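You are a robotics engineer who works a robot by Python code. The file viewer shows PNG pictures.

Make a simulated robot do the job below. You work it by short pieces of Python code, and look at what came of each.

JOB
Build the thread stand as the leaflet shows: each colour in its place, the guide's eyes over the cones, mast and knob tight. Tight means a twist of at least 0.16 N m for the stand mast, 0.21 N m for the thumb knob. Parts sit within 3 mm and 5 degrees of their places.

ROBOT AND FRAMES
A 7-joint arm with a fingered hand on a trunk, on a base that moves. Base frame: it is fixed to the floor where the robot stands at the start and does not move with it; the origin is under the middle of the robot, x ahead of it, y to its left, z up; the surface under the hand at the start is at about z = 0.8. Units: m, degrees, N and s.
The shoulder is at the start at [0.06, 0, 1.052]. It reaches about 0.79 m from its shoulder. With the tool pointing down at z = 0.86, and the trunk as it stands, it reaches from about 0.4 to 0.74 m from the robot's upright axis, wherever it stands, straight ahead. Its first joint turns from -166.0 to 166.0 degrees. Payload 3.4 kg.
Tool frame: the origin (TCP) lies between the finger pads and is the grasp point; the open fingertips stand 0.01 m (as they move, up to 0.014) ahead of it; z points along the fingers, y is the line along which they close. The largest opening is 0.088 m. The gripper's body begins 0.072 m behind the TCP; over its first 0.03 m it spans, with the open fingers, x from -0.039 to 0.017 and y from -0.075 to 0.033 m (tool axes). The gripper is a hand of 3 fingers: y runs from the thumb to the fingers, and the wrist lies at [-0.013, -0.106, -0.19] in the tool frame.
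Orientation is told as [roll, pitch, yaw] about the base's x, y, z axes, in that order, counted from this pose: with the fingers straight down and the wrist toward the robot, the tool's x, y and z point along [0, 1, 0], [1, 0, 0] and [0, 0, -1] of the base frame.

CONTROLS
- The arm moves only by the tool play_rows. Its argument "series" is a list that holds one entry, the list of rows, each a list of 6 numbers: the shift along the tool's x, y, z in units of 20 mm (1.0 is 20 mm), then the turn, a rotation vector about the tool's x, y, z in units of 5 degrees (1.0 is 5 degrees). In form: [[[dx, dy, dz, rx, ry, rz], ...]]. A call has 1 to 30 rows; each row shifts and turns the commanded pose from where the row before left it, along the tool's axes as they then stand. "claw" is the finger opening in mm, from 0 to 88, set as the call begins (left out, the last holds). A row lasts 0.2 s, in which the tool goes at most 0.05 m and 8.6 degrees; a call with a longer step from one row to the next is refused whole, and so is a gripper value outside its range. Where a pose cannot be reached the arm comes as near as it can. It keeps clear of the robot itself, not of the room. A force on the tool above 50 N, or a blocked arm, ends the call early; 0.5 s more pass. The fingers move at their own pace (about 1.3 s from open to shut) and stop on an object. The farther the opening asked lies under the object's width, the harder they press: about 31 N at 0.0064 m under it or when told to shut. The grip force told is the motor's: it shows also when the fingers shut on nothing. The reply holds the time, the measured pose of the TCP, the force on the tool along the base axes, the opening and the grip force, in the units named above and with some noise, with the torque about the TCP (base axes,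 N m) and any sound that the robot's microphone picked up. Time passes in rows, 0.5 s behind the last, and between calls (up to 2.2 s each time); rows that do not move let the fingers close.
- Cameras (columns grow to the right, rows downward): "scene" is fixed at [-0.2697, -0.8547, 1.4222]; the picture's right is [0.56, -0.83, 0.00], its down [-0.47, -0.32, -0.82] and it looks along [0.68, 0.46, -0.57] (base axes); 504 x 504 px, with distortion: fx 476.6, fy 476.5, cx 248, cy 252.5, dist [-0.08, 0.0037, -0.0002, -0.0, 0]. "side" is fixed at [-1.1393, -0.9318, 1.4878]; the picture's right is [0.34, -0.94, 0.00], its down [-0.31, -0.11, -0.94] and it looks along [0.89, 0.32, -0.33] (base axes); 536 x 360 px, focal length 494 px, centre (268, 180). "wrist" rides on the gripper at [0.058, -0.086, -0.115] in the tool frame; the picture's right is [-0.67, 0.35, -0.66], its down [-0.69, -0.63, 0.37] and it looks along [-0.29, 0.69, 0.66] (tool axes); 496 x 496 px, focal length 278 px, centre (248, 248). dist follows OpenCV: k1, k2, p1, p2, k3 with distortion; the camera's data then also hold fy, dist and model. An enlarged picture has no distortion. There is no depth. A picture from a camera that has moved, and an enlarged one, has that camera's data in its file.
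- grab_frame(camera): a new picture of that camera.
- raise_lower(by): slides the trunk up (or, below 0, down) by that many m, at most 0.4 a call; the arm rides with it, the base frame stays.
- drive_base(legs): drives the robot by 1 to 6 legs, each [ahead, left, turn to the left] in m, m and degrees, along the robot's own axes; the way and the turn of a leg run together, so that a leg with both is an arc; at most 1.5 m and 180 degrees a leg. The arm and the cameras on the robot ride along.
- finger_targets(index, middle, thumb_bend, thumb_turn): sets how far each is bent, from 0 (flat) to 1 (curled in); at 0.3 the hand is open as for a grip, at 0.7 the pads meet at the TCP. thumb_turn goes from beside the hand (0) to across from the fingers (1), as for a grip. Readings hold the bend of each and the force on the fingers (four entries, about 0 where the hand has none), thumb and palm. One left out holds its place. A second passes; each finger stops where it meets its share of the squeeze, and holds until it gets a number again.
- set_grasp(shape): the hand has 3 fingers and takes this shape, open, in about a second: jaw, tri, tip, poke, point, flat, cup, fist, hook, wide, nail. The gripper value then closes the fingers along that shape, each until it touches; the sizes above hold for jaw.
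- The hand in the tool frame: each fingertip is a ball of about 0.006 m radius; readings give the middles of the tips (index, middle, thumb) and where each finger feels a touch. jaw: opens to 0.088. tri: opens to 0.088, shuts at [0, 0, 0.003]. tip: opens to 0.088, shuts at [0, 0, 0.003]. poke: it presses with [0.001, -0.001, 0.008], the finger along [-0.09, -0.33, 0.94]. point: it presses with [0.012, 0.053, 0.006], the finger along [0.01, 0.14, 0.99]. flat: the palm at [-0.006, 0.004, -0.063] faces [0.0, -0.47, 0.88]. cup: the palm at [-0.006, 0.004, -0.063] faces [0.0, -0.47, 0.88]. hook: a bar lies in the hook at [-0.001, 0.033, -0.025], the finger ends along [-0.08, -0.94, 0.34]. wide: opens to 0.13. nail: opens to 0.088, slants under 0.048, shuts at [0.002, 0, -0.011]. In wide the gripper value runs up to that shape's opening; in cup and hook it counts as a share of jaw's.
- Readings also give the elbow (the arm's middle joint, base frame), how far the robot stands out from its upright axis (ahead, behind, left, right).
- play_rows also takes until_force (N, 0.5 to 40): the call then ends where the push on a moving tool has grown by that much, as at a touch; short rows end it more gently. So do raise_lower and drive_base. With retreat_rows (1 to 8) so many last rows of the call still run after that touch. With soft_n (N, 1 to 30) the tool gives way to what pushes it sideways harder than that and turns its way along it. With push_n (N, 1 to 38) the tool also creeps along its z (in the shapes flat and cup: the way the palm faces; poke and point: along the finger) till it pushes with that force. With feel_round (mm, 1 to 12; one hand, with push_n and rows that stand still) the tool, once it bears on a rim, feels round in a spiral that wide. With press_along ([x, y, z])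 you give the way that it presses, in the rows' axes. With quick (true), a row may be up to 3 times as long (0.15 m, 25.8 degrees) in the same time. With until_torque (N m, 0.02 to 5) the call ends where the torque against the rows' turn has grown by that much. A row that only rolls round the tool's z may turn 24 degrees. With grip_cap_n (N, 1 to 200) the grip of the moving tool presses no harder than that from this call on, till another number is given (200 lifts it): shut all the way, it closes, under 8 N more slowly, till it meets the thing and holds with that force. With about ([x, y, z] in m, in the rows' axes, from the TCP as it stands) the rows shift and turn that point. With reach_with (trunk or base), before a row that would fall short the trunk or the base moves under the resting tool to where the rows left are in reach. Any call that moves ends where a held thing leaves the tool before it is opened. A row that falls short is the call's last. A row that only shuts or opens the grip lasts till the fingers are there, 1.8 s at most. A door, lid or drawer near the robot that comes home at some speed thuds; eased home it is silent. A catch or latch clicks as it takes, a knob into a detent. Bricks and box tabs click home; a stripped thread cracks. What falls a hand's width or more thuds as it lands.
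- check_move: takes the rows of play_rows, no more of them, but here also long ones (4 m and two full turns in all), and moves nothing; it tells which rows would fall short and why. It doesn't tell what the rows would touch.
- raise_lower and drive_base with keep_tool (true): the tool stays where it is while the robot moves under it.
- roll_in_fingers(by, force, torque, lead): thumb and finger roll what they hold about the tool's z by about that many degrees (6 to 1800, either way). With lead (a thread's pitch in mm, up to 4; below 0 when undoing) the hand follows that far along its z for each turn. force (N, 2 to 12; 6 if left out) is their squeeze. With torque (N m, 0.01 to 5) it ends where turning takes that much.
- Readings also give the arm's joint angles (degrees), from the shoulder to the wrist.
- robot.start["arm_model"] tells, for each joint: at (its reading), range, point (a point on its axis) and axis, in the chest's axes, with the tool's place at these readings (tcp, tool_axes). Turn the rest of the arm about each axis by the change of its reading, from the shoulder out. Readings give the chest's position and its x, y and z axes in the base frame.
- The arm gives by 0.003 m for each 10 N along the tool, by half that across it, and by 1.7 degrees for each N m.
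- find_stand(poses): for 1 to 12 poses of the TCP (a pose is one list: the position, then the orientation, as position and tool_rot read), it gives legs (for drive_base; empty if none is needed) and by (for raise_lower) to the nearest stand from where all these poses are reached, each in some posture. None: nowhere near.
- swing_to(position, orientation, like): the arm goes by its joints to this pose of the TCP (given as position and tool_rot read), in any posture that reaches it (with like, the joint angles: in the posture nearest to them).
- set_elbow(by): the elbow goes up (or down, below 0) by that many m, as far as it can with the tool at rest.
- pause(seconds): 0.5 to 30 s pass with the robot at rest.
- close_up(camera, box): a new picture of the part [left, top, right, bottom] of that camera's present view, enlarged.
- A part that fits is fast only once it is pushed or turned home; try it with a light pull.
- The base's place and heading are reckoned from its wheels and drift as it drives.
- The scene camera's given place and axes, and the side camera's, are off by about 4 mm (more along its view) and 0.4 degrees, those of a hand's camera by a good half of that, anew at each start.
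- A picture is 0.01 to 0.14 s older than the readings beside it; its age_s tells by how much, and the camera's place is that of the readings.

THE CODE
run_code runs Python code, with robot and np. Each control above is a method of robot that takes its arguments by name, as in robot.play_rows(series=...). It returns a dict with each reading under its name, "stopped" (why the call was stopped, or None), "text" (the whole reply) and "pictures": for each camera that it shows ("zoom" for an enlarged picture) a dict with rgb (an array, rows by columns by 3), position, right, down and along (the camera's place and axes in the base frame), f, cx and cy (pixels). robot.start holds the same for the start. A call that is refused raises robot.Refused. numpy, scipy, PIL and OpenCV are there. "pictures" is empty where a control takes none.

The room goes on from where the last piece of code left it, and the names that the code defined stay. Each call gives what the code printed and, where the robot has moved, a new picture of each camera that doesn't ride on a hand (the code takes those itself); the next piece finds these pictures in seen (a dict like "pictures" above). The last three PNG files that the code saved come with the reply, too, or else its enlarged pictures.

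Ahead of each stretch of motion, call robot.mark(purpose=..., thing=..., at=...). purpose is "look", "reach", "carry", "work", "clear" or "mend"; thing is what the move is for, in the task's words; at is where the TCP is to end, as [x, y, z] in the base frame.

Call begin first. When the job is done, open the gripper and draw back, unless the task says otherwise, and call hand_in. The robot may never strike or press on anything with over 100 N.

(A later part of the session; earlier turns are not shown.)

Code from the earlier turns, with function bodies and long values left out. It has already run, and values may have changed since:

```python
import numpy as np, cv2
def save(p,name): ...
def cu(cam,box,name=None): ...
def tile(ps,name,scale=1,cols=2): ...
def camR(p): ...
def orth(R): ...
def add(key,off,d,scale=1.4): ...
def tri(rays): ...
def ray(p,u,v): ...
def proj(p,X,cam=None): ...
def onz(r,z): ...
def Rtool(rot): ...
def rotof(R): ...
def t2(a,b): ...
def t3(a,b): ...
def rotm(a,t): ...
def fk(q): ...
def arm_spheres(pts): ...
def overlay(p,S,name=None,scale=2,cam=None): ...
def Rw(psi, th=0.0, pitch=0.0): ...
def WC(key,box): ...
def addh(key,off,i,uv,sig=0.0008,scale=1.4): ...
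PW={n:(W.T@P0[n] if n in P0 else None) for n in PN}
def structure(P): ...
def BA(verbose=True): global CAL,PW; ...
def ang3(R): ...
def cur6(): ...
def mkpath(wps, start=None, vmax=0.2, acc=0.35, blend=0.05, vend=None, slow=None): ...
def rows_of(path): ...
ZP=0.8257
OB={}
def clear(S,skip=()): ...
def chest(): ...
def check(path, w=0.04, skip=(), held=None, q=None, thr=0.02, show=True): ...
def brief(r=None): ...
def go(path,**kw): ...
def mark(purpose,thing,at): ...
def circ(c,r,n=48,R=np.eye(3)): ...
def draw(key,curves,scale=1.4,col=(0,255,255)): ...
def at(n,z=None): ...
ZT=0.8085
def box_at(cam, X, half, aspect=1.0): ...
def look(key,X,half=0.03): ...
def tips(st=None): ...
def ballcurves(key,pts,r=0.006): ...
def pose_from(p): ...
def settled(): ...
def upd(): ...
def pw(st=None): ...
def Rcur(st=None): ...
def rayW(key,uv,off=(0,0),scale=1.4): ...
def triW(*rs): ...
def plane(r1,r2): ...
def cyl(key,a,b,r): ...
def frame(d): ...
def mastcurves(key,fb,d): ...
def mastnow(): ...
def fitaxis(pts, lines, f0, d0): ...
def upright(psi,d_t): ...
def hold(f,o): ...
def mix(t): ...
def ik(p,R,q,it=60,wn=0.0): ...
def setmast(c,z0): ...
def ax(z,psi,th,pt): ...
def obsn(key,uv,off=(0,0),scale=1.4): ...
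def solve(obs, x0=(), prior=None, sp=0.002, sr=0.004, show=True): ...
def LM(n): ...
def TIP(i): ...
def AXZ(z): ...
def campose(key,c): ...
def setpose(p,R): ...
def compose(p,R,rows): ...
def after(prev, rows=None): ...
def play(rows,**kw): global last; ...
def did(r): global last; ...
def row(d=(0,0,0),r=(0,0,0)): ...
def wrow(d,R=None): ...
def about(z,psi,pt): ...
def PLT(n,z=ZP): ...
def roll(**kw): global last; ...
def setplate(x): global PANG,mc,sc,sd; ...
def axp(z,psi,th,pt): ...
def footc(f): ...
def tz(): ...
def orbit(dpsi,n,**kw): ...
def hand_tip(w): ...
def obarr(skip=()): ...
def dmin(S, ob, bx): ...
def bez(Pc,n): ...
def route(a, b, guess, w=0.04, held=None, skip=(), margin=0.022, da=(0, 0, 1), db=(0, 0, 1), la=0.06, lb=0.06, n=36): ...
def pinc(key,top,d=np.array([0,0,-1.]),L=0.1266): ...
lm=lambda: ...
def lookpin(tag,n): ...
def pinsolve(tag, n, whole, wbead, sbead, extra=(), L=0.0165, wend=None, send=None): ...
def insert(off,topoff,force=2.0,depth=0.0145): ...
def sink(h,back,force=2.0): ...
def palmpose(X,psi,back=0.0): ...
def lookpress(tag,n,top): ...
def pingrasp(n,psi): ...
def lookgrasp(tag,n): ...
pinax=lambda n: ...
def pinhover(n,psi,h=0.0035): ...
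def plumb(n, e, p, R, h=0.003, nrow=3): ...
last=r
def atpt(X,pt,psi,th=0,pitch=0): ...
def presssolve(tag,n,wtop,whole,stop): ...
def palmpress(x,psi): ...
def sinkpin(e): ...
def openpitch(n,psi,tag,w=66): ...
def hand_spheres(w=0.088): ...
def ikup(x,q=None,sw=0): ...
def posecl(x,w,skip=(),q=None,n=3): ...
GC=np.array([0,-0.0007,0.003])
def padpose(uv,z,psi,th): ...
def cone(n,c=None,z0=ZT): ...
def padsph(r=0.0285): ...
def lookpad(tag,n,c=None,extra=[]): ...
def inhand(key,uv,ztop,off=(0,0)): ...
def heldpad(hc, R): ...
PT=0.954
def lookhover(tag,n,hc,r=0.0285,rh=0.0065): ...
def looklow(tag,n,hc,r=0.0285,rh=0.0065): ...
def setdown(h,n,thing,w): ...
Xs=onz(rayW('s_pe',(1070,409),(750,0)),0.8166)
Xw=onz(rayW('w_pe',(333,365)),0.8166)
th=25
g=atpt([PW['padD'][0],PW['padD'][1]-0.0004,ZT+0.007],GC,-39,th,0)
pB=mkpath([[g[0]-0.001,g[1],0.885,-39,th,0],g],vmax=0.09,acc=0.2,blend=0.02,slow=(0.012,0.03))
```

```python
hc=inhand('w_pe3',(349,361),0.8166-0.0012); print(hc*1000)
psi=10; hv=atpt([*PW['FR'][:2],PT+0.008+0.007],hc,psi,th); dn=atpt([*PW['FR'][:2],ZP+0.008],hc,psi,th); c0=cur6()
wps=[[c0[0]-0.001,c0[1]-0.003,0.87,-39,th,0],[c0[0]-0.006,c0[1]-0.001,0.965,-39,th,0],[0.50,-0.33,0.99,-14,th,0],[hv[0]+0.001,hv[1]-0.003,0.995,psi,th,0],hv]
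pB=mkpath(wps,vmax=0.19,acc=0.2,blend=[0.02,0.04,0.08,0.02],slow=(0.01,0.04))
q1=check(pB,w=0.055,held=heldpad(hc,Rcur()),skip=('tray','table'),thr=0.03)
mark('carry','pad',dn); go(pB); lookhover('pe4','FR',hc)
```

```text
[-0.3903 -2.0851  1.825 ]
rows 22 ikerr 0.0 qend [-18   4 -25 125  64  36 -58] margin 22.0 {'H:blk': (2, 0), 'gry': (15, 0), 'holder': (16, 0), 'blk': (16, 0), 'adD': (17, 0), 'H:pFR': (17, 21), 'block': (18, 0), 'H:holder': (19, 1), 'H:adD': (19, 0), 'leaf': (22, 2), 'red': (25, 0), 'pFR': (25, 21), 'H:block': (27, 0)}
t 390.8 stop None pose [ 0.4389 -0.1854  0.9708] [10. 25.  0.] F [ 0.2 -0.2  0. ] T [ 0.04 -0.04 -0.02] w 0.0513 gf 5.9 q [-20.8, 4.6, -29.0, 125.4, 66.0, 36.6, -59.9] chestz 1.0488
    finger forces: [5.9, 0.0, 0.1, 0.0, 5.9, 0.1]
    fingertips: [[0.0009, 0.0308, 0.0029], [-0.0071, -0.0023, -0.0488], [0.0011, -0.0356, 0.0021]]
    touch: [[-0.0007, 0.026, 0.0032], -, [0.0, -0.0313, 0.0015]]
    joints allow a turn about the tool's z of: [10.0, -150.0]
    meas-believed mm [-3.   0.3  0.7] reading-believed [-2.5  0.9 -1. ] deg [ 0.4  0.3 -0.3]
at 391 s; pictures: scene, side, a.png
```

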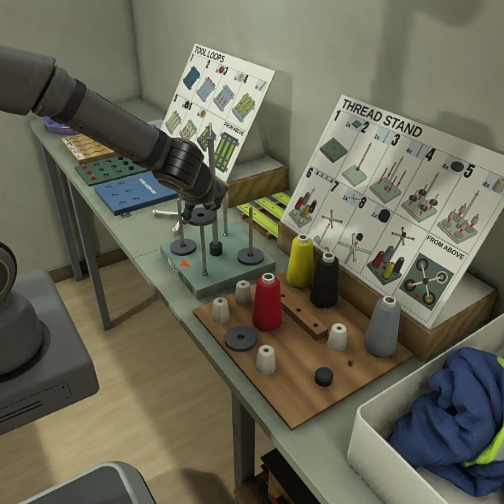

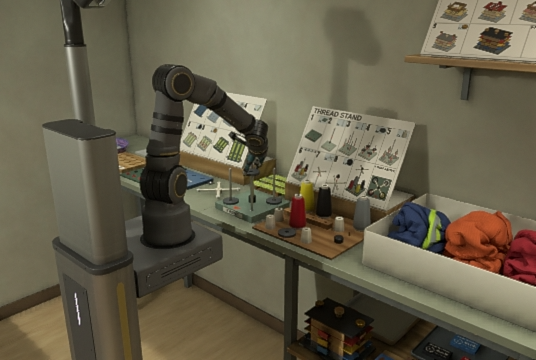

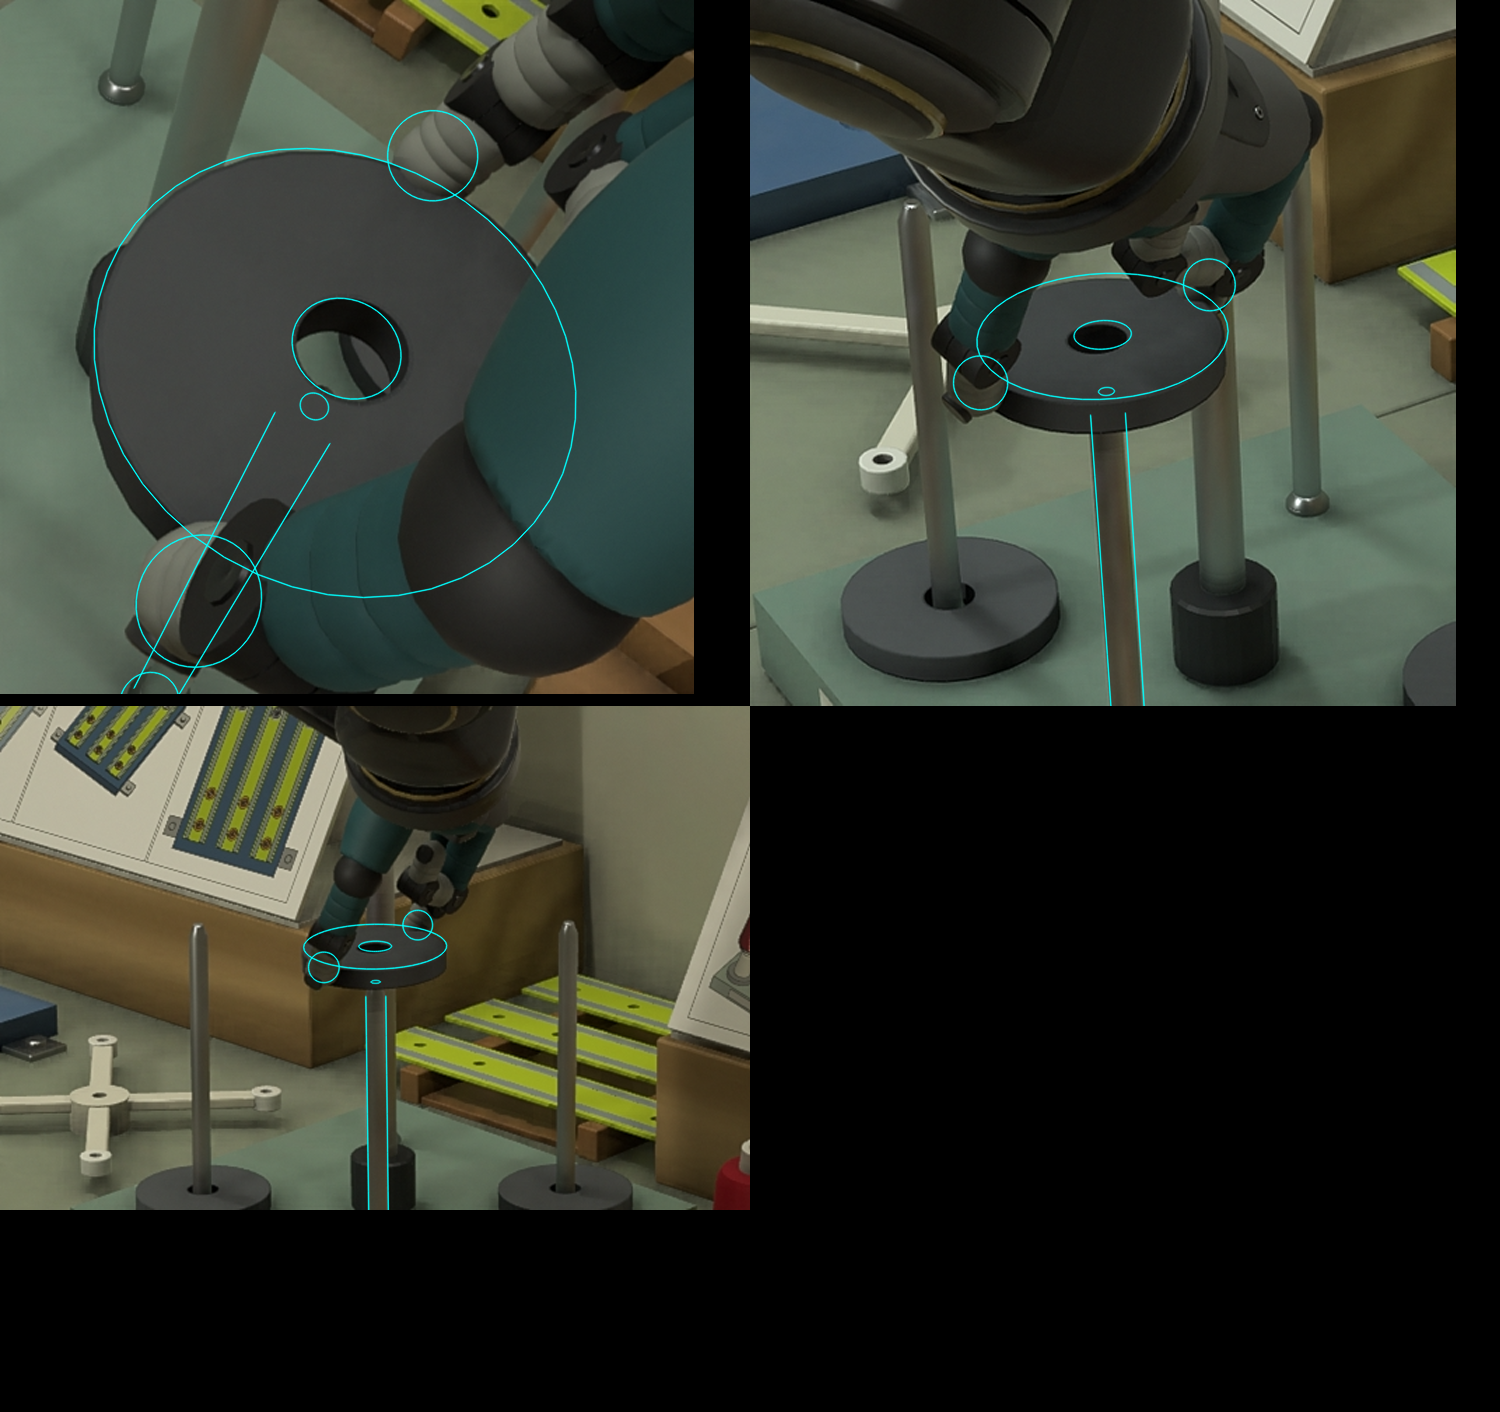

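```python
sh=np.array([0.0015,0.0003]); setpose(pw()-np.r_[sh,0],Rcur())
a=hv.copy(); a[2]-=0.008; lo=dn.copy(); lo[2]+=0.008
go(mkpath([a,lo],vmax=0.085,acc=0.15,blend=0.004)); looklow('pe5','FR',hc)
```

```text
t 393.4 stop None pose [ 0.4389 -0.1854  0.8435] [10. 25. -0.] F [ 0.2  0.2 -0.3] T [-0.02  0.   -0.02] w 0.0512 gf 5.7 q [-18.4, 28.6, -26.7, 127.2, 105.3, 41.1, -98.8] chestz 1.0504
    finger forces: [6.1, 0.0, 0.0, 0.0, 5.9, 0.0]
    fingertips: [[0.0009, 0.0308, 0.0029], [-0.0071, -0.0023, -0.0488], [0.0001, -0.0351, 0.0016]]
    touch: [[-0.0014, 0.026, 0.0034], -, [-0.0006, -0.031, 0.0013]]
    joints allow a turn about the tool's z of: [30.0, -190.0]
    meas-believed mm [0.4 0.8 0.1] reading-believed [0.9 0.5 0.8] deg [ 0.5 -0.  -0.7]
at 393 s; pictures: scene, side, a.png
```

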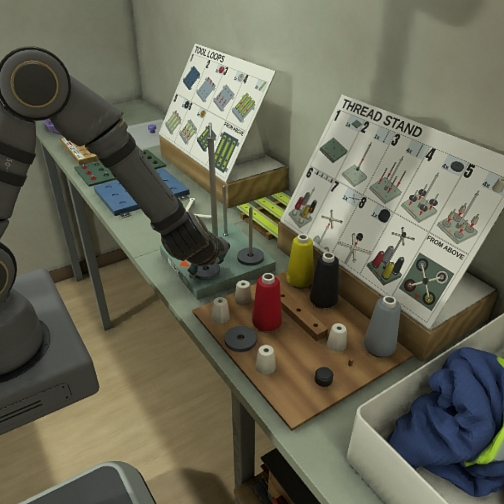

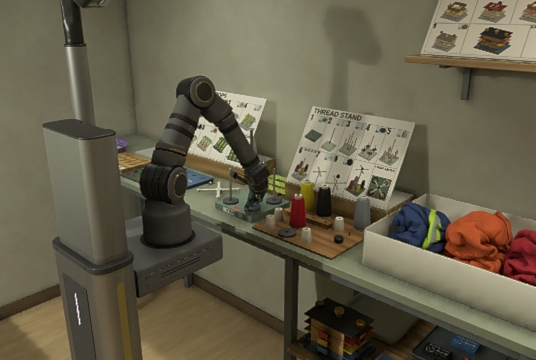

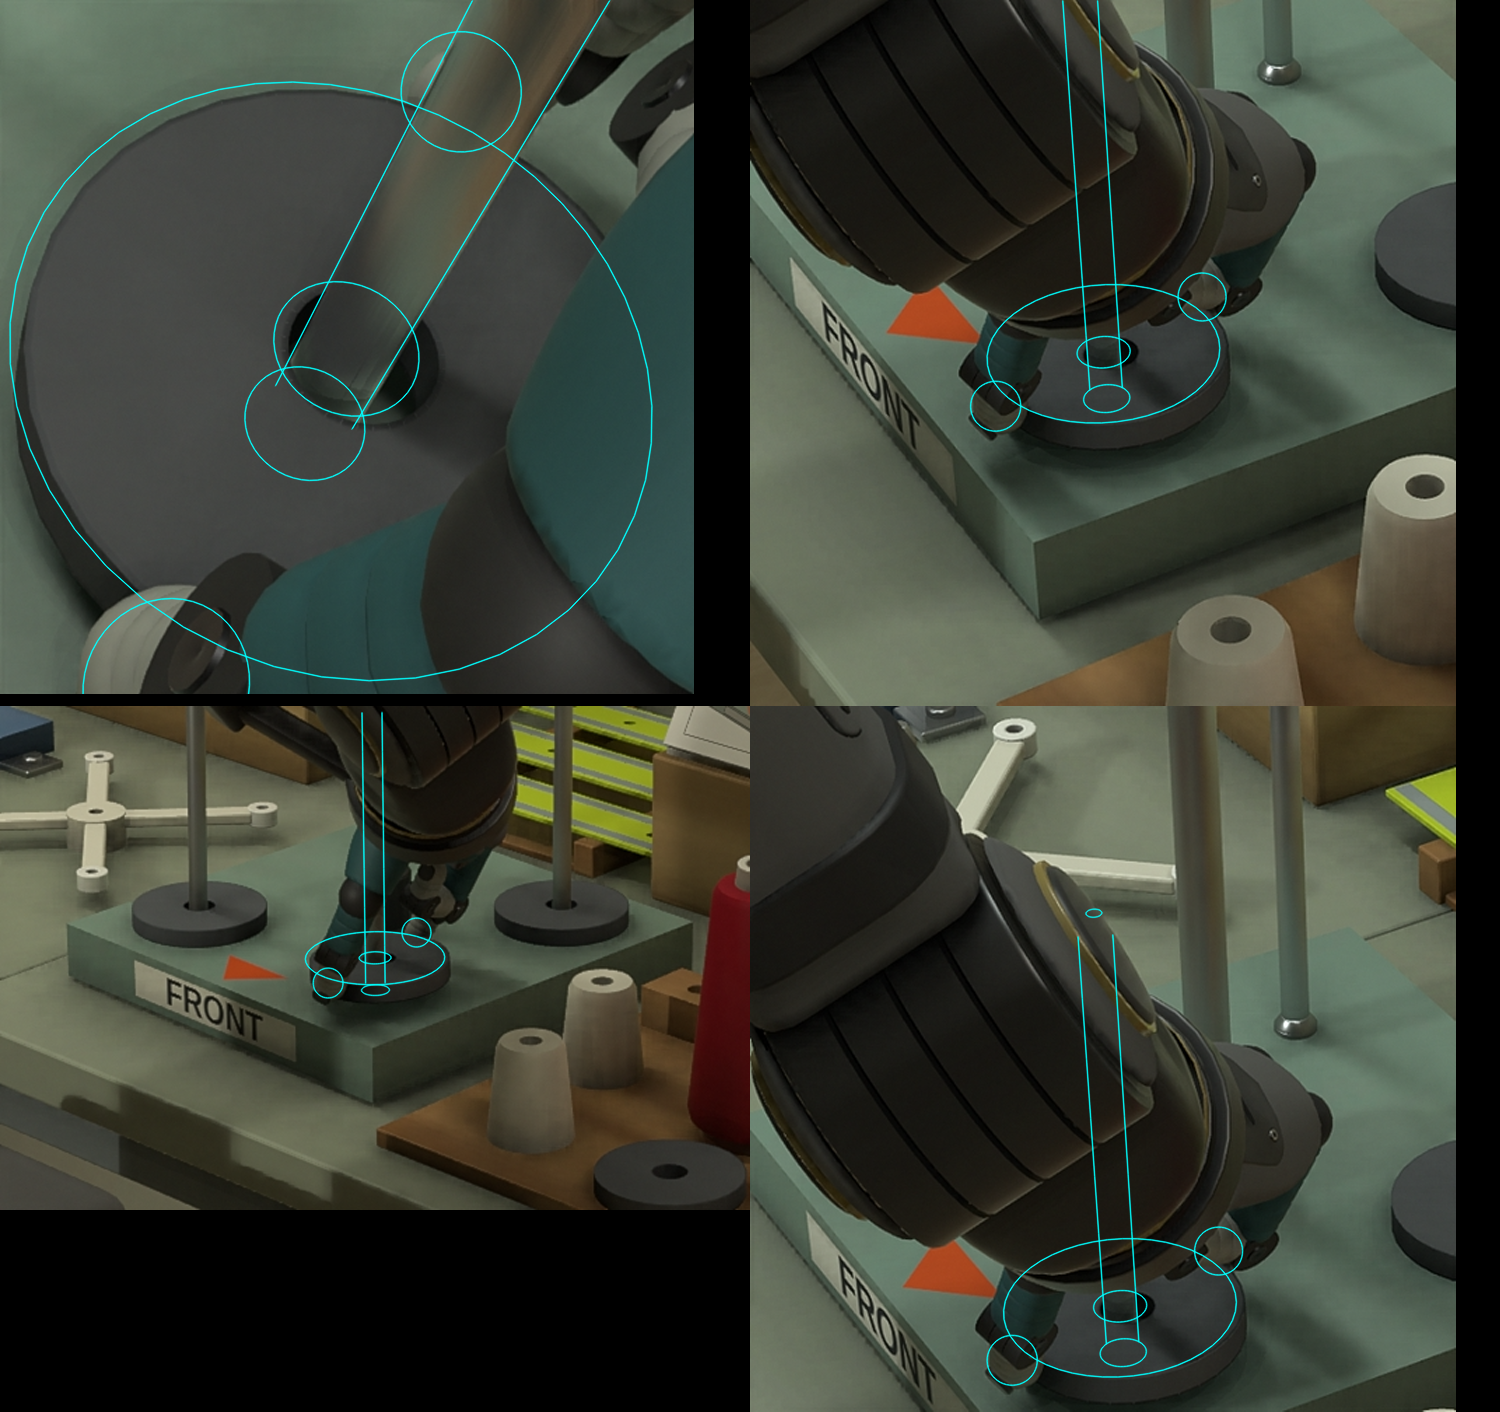

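```python
def setdown(h,n,thing,w,sh=(0,0)):
    z0=pw()[2]; play([wrow([sh[0],sh[1],-(h-0.002)/2]),wrow([0,0,-(h-0.002)/2])]+[wrow([0,0,-0.0013])]*2,until_force=3); print('down',round((z0-pw()[2])*1000,1))
    mark('clear',thing,pw()); play([row()],claw=w)
setdown(0.008,'FR','pad',68,(-0.0003,0.0016))
OB['padFR']=(*PW['FR'][:2],ZP,ZP+0.008,0.0285,0.0285)
lookpad('pe6',None,PW['FR']+[0,0,0.008])
```

```text
t 395.0 stop stopped in row 4: the force on the tool changed by as much as was asked; the commanded pose now lies on the row's line, as far along as the tool got pose [ 0.4384 -0.1834  0.8363] [ 9.9 25.2  0.1] F [-0.7 -0.6  1.4] T [-0.    0.05 -0.02] w 0.0511 gf 5.9 q [-18.3, 29.9, -26.2, 127.1, 107.0, 41.3, -100.2] chestz 1.0504
    finger forces: [5.4, 0.1, 0.1, 0.0, 7.2, 0.0]
    fingertips: [[0.0009, 0.0308, 0.0029], [-0.0071, -0.0023, -0.0488], [0.0001, -0.0351, 0.0016]]
    touch: [[-0.0002, 0.026, 0.0028], -, [-0.0014, -0.0318, 0.0026]]
    joints allow a turn about the tool's z of: [30.0, -190.0]
    stopped in row 4: the force on the tool changed by as much as was asked; the commanded pose now lies on the row's line, as far along as the tool got
    meas-believed mm [0.4 0.8 0.1] reading-believed [0.1 1.4 0. ] deg [ 0.5 -0.  -0.7]
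down 7.2
t 396.4 stop None pose [ 0.4384 -0.1834  0.8363] [ 9.9 25.2  0.1] F [-0.5 -0.6 -0.3] T [-0.02  0.   -0.03] w 0.0678 gf 0.1 q [-18.3, 29.9, -26.1, 127.1, 107.2, 41.4, -100.4] chestz 1.0504
    mean force: [-0.42, 0.18, 0.38]
    finger forces: [0.0, 0.0, 0.0, 0.0, 0.0, 0.0]
    fingertips: [[-0.0014, 0.0396, 0.0034], [-0.0068, -0.0034, -0.0409], [-0.0004, -0.0408, 0.0018]]
    joints allow a turn about the tool's z of: [30.0, -190.0]
    meas-believed mm [ 0.8  1.  -0.2] reading-believed [ 0.4  1.6 -0.3] deg [ 0.5 -0.  -0.8]
at 396 s; pictures: scene, side, a.png
```

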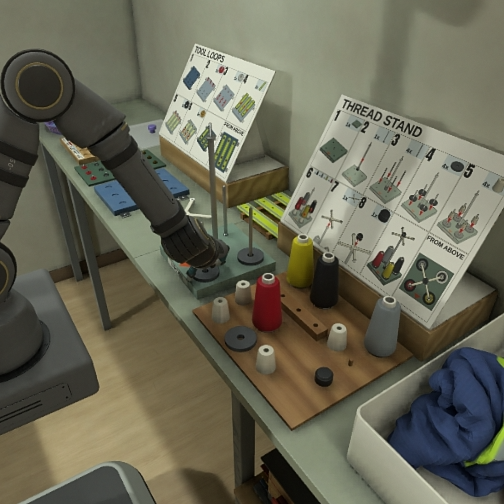

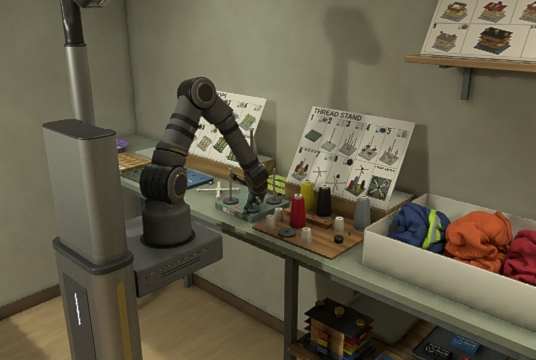

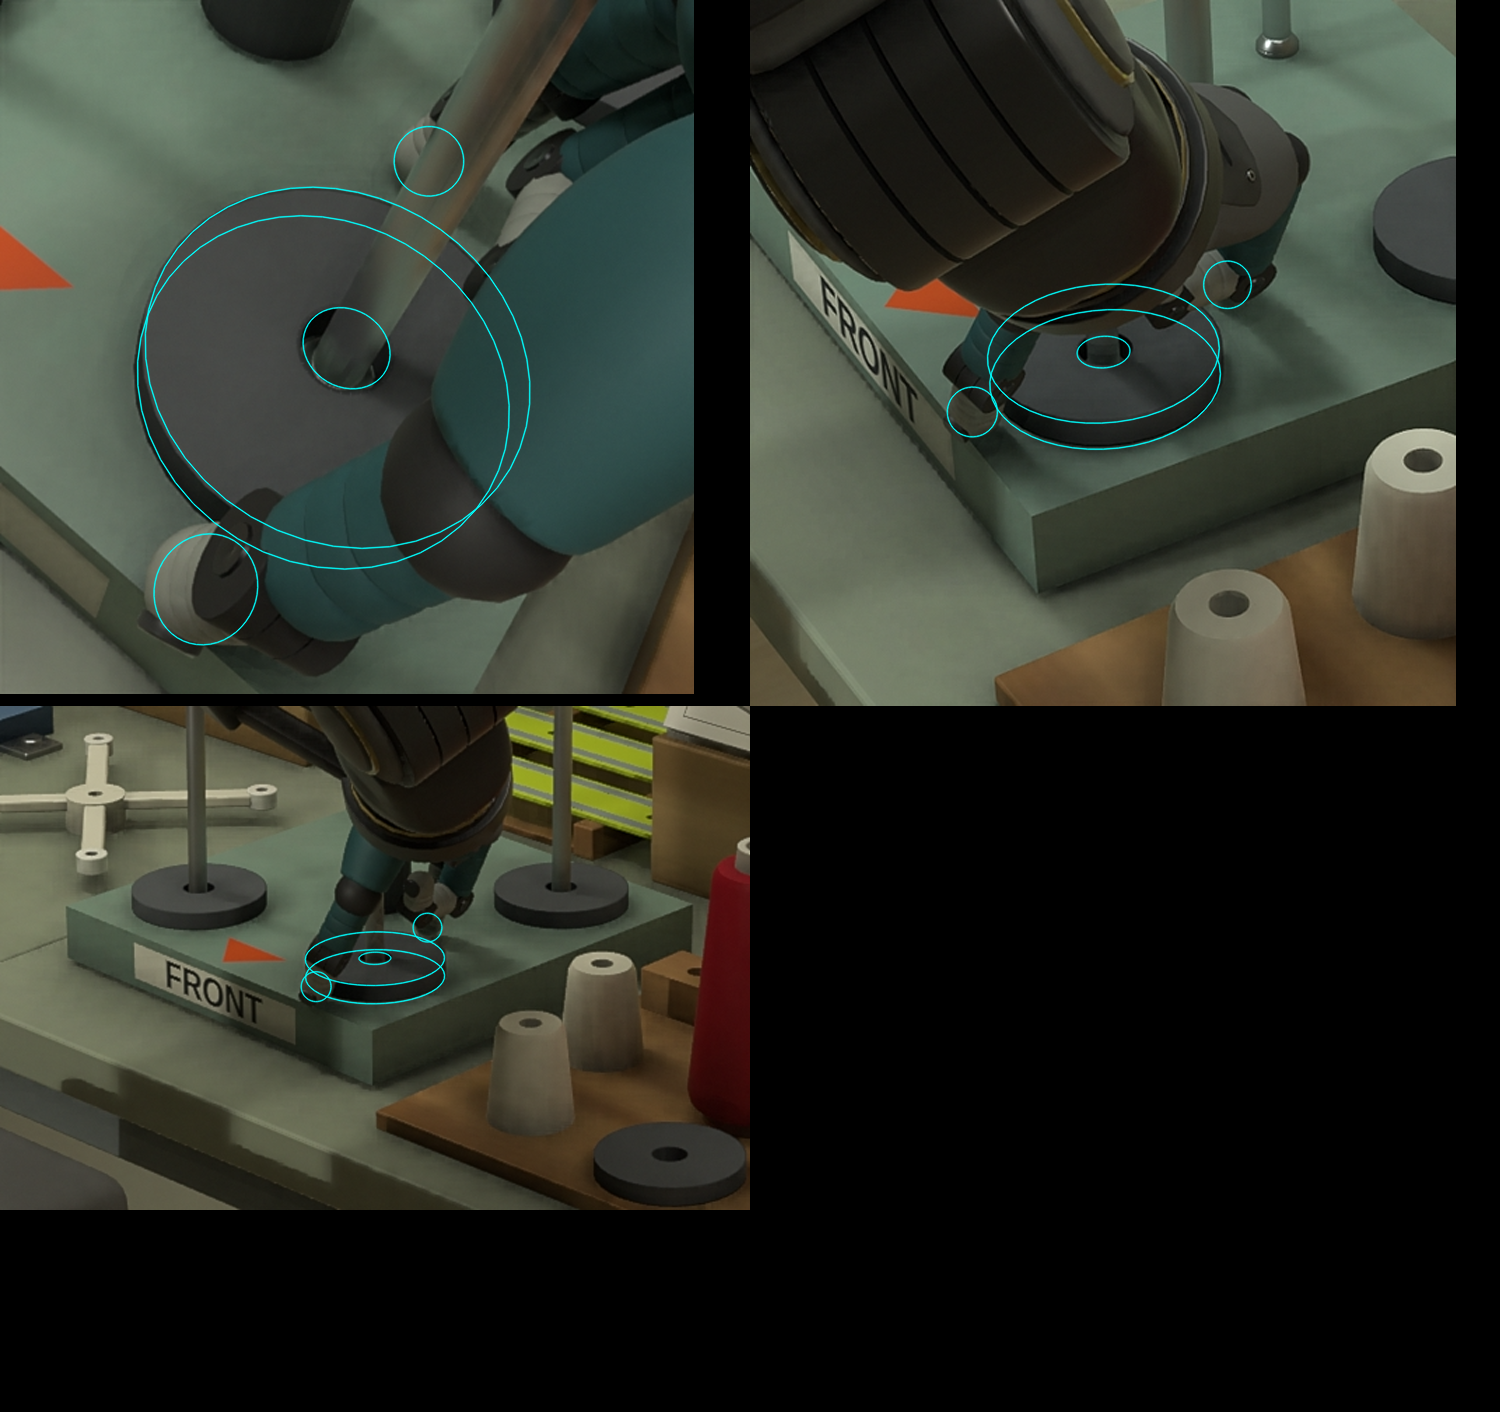

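```python
SHAPE='jaw'; GJ=np.array([-0.0013,-0.0008,0.003])
for psi in (-105,-97,-90,-82,-75,-60,-50):
    x=atpt([*PW['padA'][:2],ZT+0.007],GJ,psi,0,0); print(psi,posecl(x,0.068,('padA','tray','table'),n=4),np.round(ikup(x)[0]))
for psi in (-110,-100,-90,-80):
    x=atpt([*PW['BL'][:2],ZP+0.019],GJ,psi,22,0); q,e=ikup(x); print('BL',psi,posecl(x,0.068,('plate','table'),q,n=5),np.round(q))
    x=atpt([*PW['BL'][:2],0.97],GJ,psi,8,0); q,e=ikup(x); print('   hover',psi,posecl(x,0.056,('plate','table'),q,n=4),np.round(q))
SHAPE='tip'
```

```text
-105 [('adC', 9), ('adA', 14), ('red', 18), ('pFR', 44)] [  2.  35.  -0. 110. -46.  55. 137.]
-97 [('adC', 8), ('adA', 11), ('red', 22), ('pFR', 47)] [  2.  33.  -0. 114. -51.  50. 135.]
-90 [('adC', 8), ('adA', 11), ('red', 26), ('pFR', 52)] [  2.  31.  -0. 117. -56.  46. 134.]
-82 [('adC', 8), ('adA', 11), ('red', 27), ('pFR', 60)] [  2.  29.  -0. 121. -63.  42. 133.]
-75 [('adC', 7), ('adA', 13), ('red', 26), ('pFR', 54)] [  3.  28.  -0. 124. -69.  38. 132.]
-60 [('adC', 10), ('adA', 20), ('red', 21), ('pFR', 52)] [  6.  25.  -0. 129. -86.  29. 134.]
-50 [('adC', 15), ('red', 15), ('adA', 25), ('pFR', 61)] [   8.   23.   -0.  132. -101.   24.  137.]
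BL -110 [('pBL', 9), ('mfoot', 9), ('mast', 11), ('padBR', 37), ('pFL', 47)] [-33.  71.  -0.  40. -37.  90. 157.]
   hover -110 [('mast', 17), ('pBL', 27), ('mcol', 55), ('mtop', 63)] [-37.  77. -73.  14.  35. 112. 125.]
BL -100 [('pBL', 9), ('mast', 11), ('mfoot', 13), ('padBR', 36), ('pFL', 38)] [-33.  63.  -0.  56. -41.  79. 155.]
   hover -100 [('mast', 19), ('pBL', 27), ('mcol', 53), ('mtop', 60)] [ -36.   83. -125.   14.   85.  115.  114.]
BL -90 [('pBL', 9), ('mast', 15), ('mfoot', 18), ('pFL', 26), ('padBR', 35)] [-33.  57.  -0.  67. -45.  69. 152.]
   hover -90 [('mast', 24), ('pBL', 27), ('mcol', 51), ('mtop', 58)] [-31.  58.  -0.  39. -35.  97. 123.]
BL -80 [('pBL', 9), ('pFL', 13), ('mast', 17), ('mfoot', 25), ('padBR', 32)] [-33.  52.  -0.  77. -51.  60. 150.]
   hover -80 [('pBL', 27), ('mast', 28), ('mcol', 49), ('mtop', 56)] [-31.  50.  -0.  53. -37.  86. 119.]
at 396 s; pictures: none, as the robot has not moved
```

```python
c0=cur6(); g=atpt([*PW['padA'][:2],ZT+0.0066],GJ,-56,0,0); pre=g.copy(); pre[2]=0.885
wps=[[c0[0],c0[1]-0.008,0.975,10,22,0],[0.43,-0.27,0.99,-12,5,6],[0.41,-0.35,0.975,-50,0,3],[g[0],g[1],0.93,-56,0,0],pre]
pB=mkpath(wps,vmax=0.22,blend=[0.03,0.07,0.05,0.03]); print(np.round(pB,3))
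q1=check(pB,w=0.068,skip=('tray','table','plate'),thr=0.03)
SHAPE='jaw'; check(np.array([pre,pre]),w=0.088,q=q1,thr=0.04); check(np.array([pre+(g-pre)*s for s in np.linspace(0,1,5)]),w=0.068,q=q1,thr=0.03,skip=('tray','table')); SHAPE='tip'
print(robot.check_move(series=[rows_of(pB)+rows_of(np.array([pre,g]))])['text'])
```

```text
[[  0.438  -0.183   0.836   9.914  25.167   0.085]
 [  0.438  -0.184   0.843   9.918  25.023   0.081]
 [  0.438  -0.185   0.862   9.93   24.591   0.069]
 [  0.438  -0.187   0.893   9.949  23.871   0.05 ]
 [  0.438  -0.189   0.932   9.974  22.974   0.026]
 [  0.438  -0.192   0.961   9.631  22.058   0.107]
 [  0.437  -0.2     0.975   7.554  20.144   0.668]
 [  0.436  -0.215   0.979   3.449  16.938   1.787]
 [  0.434  -0.235   0.983  -2.079  12.666   3.294]
 [  0.431  -0.255   0.986  -8.075   8.667   4.582]
 [  0.428  -0.274   0.987 -14.83    5.65    5.216]
 [  0.425  -0.291   0.986 -22.144   3.735   5.161]
 [  0.421  -0.307   0.983 -29.725   2.668   4.601]
 [  0.417  -0.323   0.98  -37.323   1.668   4.001]
 [  0.413  -0.339   0.976 -44.875   0.697   3.333]
 [  0.409  -0.354   0.963 -50.921   0.089   2.255]
 [  0.407  -0.366   0.94  -54.391   0.      0.804]
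 [  0.406  -0.371   0.91  -55.902   0.      0.049]
 [  0.406  -0.372   0.891 -56.      0.      0.   ]
 [  0.406  -0.372   0.885 -56.      0.      0.   ]]
rows 19 ikerr 0.0 qend [-13  12 -21 131 -64  26 105] margin 16.0 {'padFR': (4, 0), 'pFR': (9, 0), 'mfoot': (25, 0), 'red': (27, 18)}
rows 1 ikerr 0.0 qend [-14  12 -22 131 -63  26 105] margin 16.0 {'red': (26, 0), 'adC': (34, 0), 'adA': (39, 0)}
rows 4 ikerr 0.0 qend [-27  29 -35 131 -80  13 132] margin 16.0 {'padA': (4, 3), 'adC': (11, 3), 'red': (19, 3), 'adA': (21, 3)}
every row is in reach
fingertips at the last pose, as now bent (base frame): [[0.239, -0.539, 0.814], [0.224, -0.498, 0.858], [0.224, -0.46, 0.815]]
at 396 s; pictures: scene, side
```

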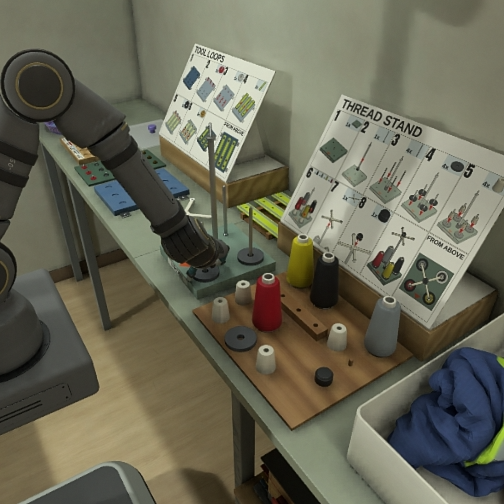

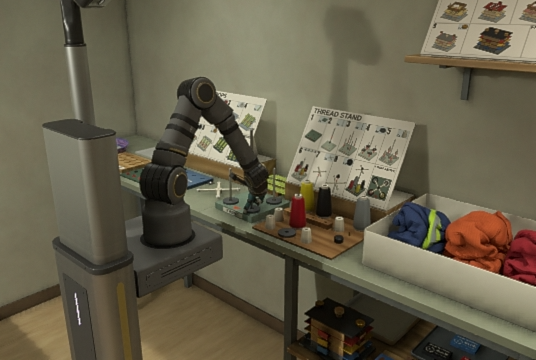

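```python
mark('reach','pad',g); go(pB); did(robot.set_grasp(shape='jaw')); SHAPE='jaw'
def lookpad(tag,n,c=None,extra=[]):
    c=PW[n] if c is None else c
    look('w_'+tag,c,0.05); look('s_'+tag,c,0.045); look('d_'+tag,c,0.04)
    cv=[circ(c,0.0285),circ(c,0.0065),circ(c-[0,0,0.008],0.0285)]+extra
    tile([draw(k,cv+ballcurves(k,tips())) for k in('w_'+tag,'s_'+tag,'d_'+tag)],'a.png')
lookpad('pa','padA')
```

```text
t 400.7 stop None pose [ 0.4061 -0.3717  0.885 ] [-56.   0.   0.] F [-0.1  0.3  0.6] T [0.01 0.   0.01] w 0.067 gf 0.1 q [-9.6, 11.6, -17.1, 131.2, -65.3, 26.1, 106.9] chestz 1.0504
    finger forces: [0.0, 0.0, 0.1, 0.1, 0.0, 0.0]
    fingertips: [[-0.0014, 0.0396, 0.0034], [-0.0076, -0.0031, -0.0394], [-0.0004, -0.0408, 0.0018]]
    joints allow a turn about the tool's z of: [170.0, -20.0]
    meas-believed mm [-1.1  0.4  0.3] reading-believed [0.9 0.4 0.2] deg [0.1 0.4 0. ]
t 401.6 stop None pose [ 0.406  -0.3718  0.8851] [-56.  -0.  -0.] F [-0.2  0.4 -0.7] T [ 0.02 -0.    0.01] w 0.0794 gf 0.1 q [-9.6, 11.6, -17.1, 131.3, -65.4, 26.1, 106.9] chestz 1.0504
    finger forces: [0.0, 0.0, 0.0, 0.0, 0.1, 0.0]
    fingertips: [[0.0049, 0.0491, 0.002], [-0.009, 0.0444, 0.0035], [0.0003, -0.0498, 0.0013]]
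    meas-believed mm [-1.1  0.4  0.3] reading-believed [0.9 0.5 0.1] deg [0.1 0.4 0. ]
at 402 s; pictures: scene, side, a.png
```

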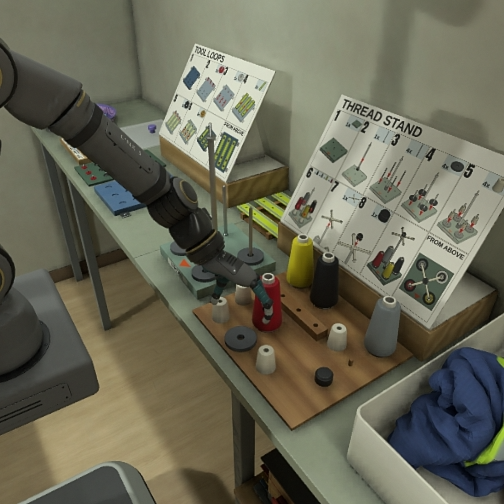

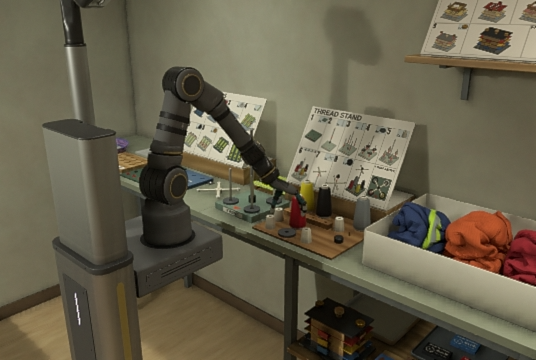

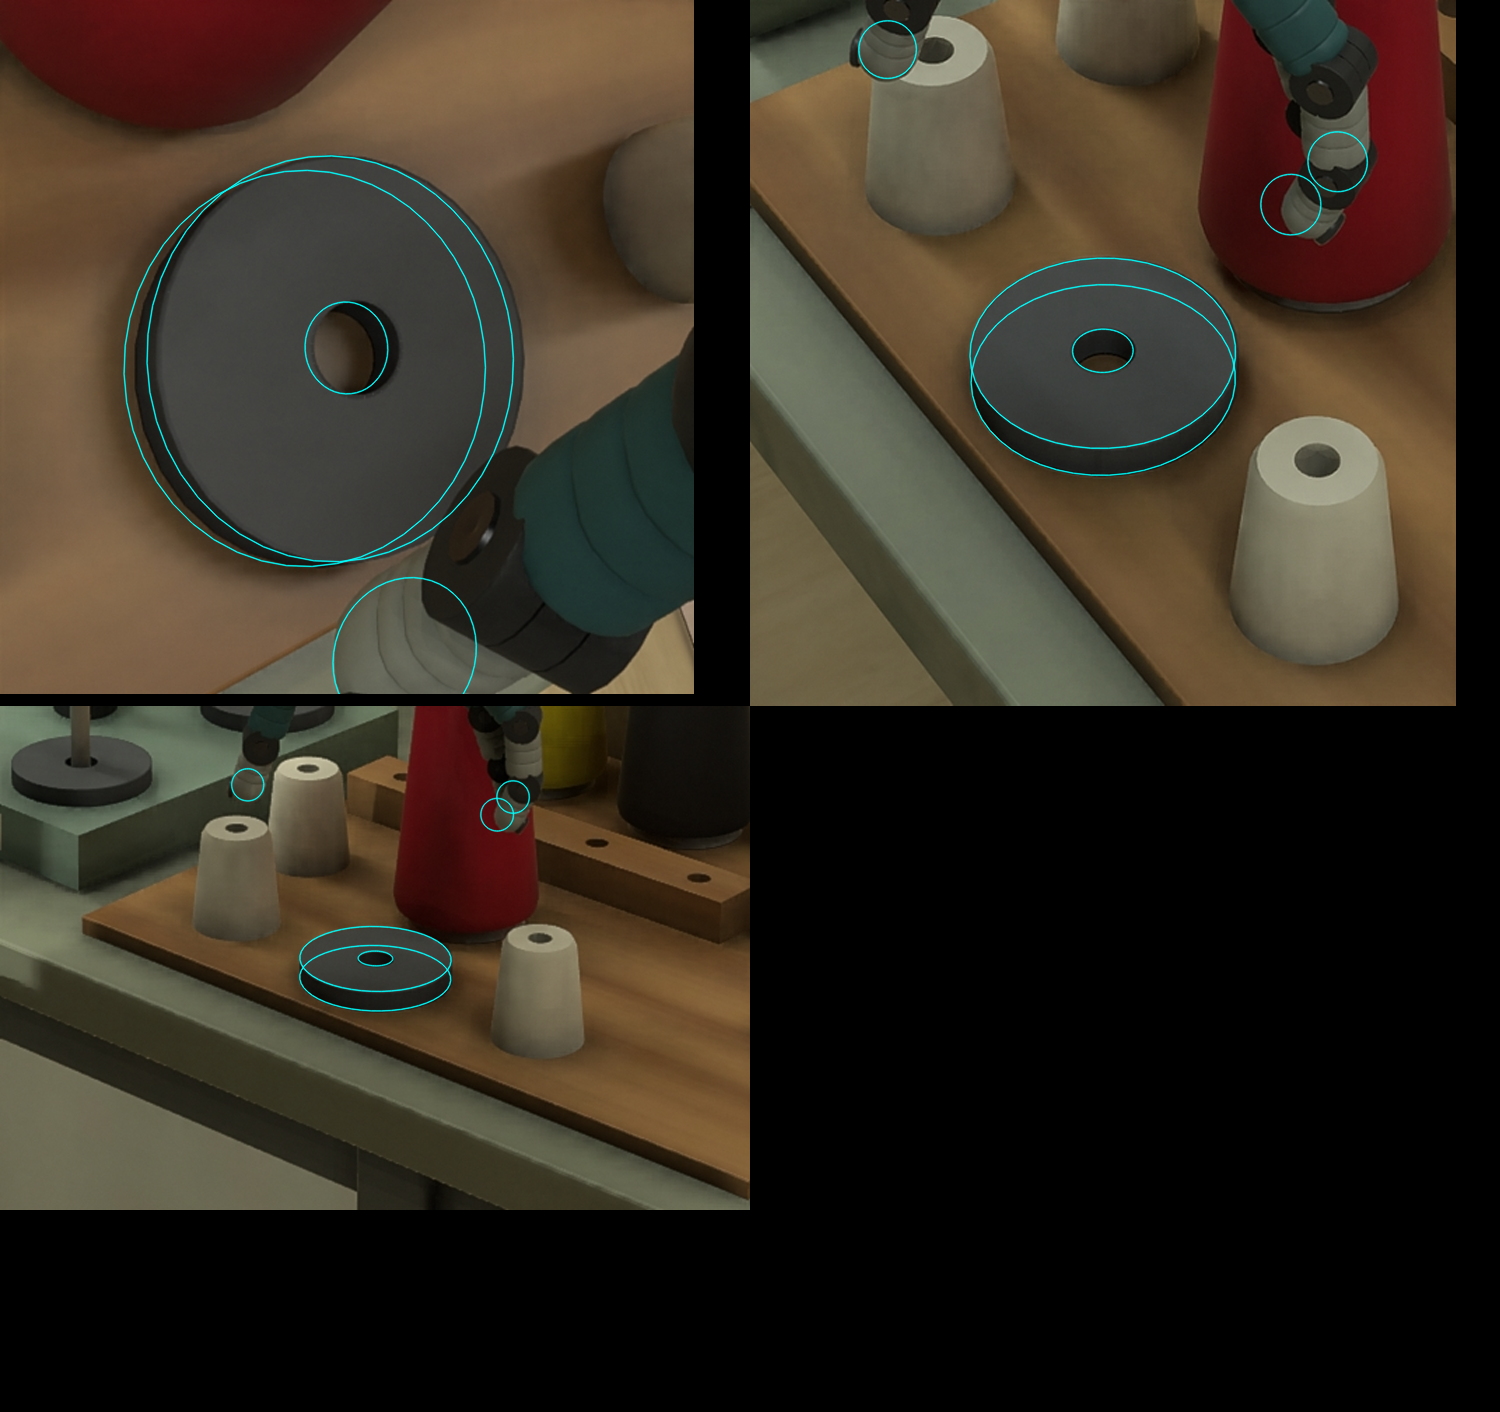

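```python
setpose(pw()+Rcur()@[0.0006,0,0],Rcur()); g[2]-=0.0003
go(mkpath([g],vmax=0.1,acc=0.2,slow=(0.01,0.03)),claw=68)
if np.linalg.norm(last['ft_force'])<7: play([row()]*2,claw=0,grip_cap_n=7)
lookpad('pa2','padA'); OB.pop('padA',None)
```

```text
t 405.9 stop None pose [ 0.4061 -0.3717  0.8178] [-56.   0.   0.] F [-0.2 -0.1  1.9] T [-0.07 -0.05  0.02] w 0.0667 gf 0.0 q [-16.4, 26.3, -24.0, 130.6, -87.3, 18.1, 136.0] chestz 1.0505
    finger forces: [0.1, 1.6, 0.0, 0.0, 0.1, 0.0]
    fingertips: [[0.0056, 0.0406, 0.0032], [-0.0092, 0.0395, 0.003], [0.0003, -0.04, 0.0025]]
    touch: [-, [-0.0088, 0.0409, 0.0106], -]
    joints allow a turn about the tool's z of: [170.0, 0.0]
    meas-believed mm [-0.1  0.4  0.5] reading-believed [0.5 1.1 0.5] deg [ 0.2  0.4 -0.1]
t 407.3 stop None pose [ 0.4061 -0.3717  0.8178] [-56.   0.   0.] F [-0.5 -0.4  2.2] T [0.01 0.02 0.  ] w 0.0526 gf 7.4 q [-16.4, 26.3, -23.9, 130.6, -87.1, 18.1, 135.8] chestz 1.0505
    mean force: [0.08, -0.28, 1.56]
    finger forces: [3.9, 3.4, 0.0, 0.0, 6.3, 0.0]
    fingertips: [[0.0062, 0.0315, 0.0034], [-0.0089, 0.0335, 0.003], [0.0007, -0.0323, 0.0028]]
    touch: [[0.0039, 0.0287, 0.0032], [-0.0083, 0.0299, 0.0054], [-0.0014, -0.028, 0.0031]]
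    joints allow a turn about the tool's z of: [170.0, 0.0]
    meas-believed mm [-0.5  0.6  0.5] reading-believed [0.2 1.3 0.6] deg [ 0.2  0.4 -0. ]
at 407 s; pictures: scene, side, a.png
```

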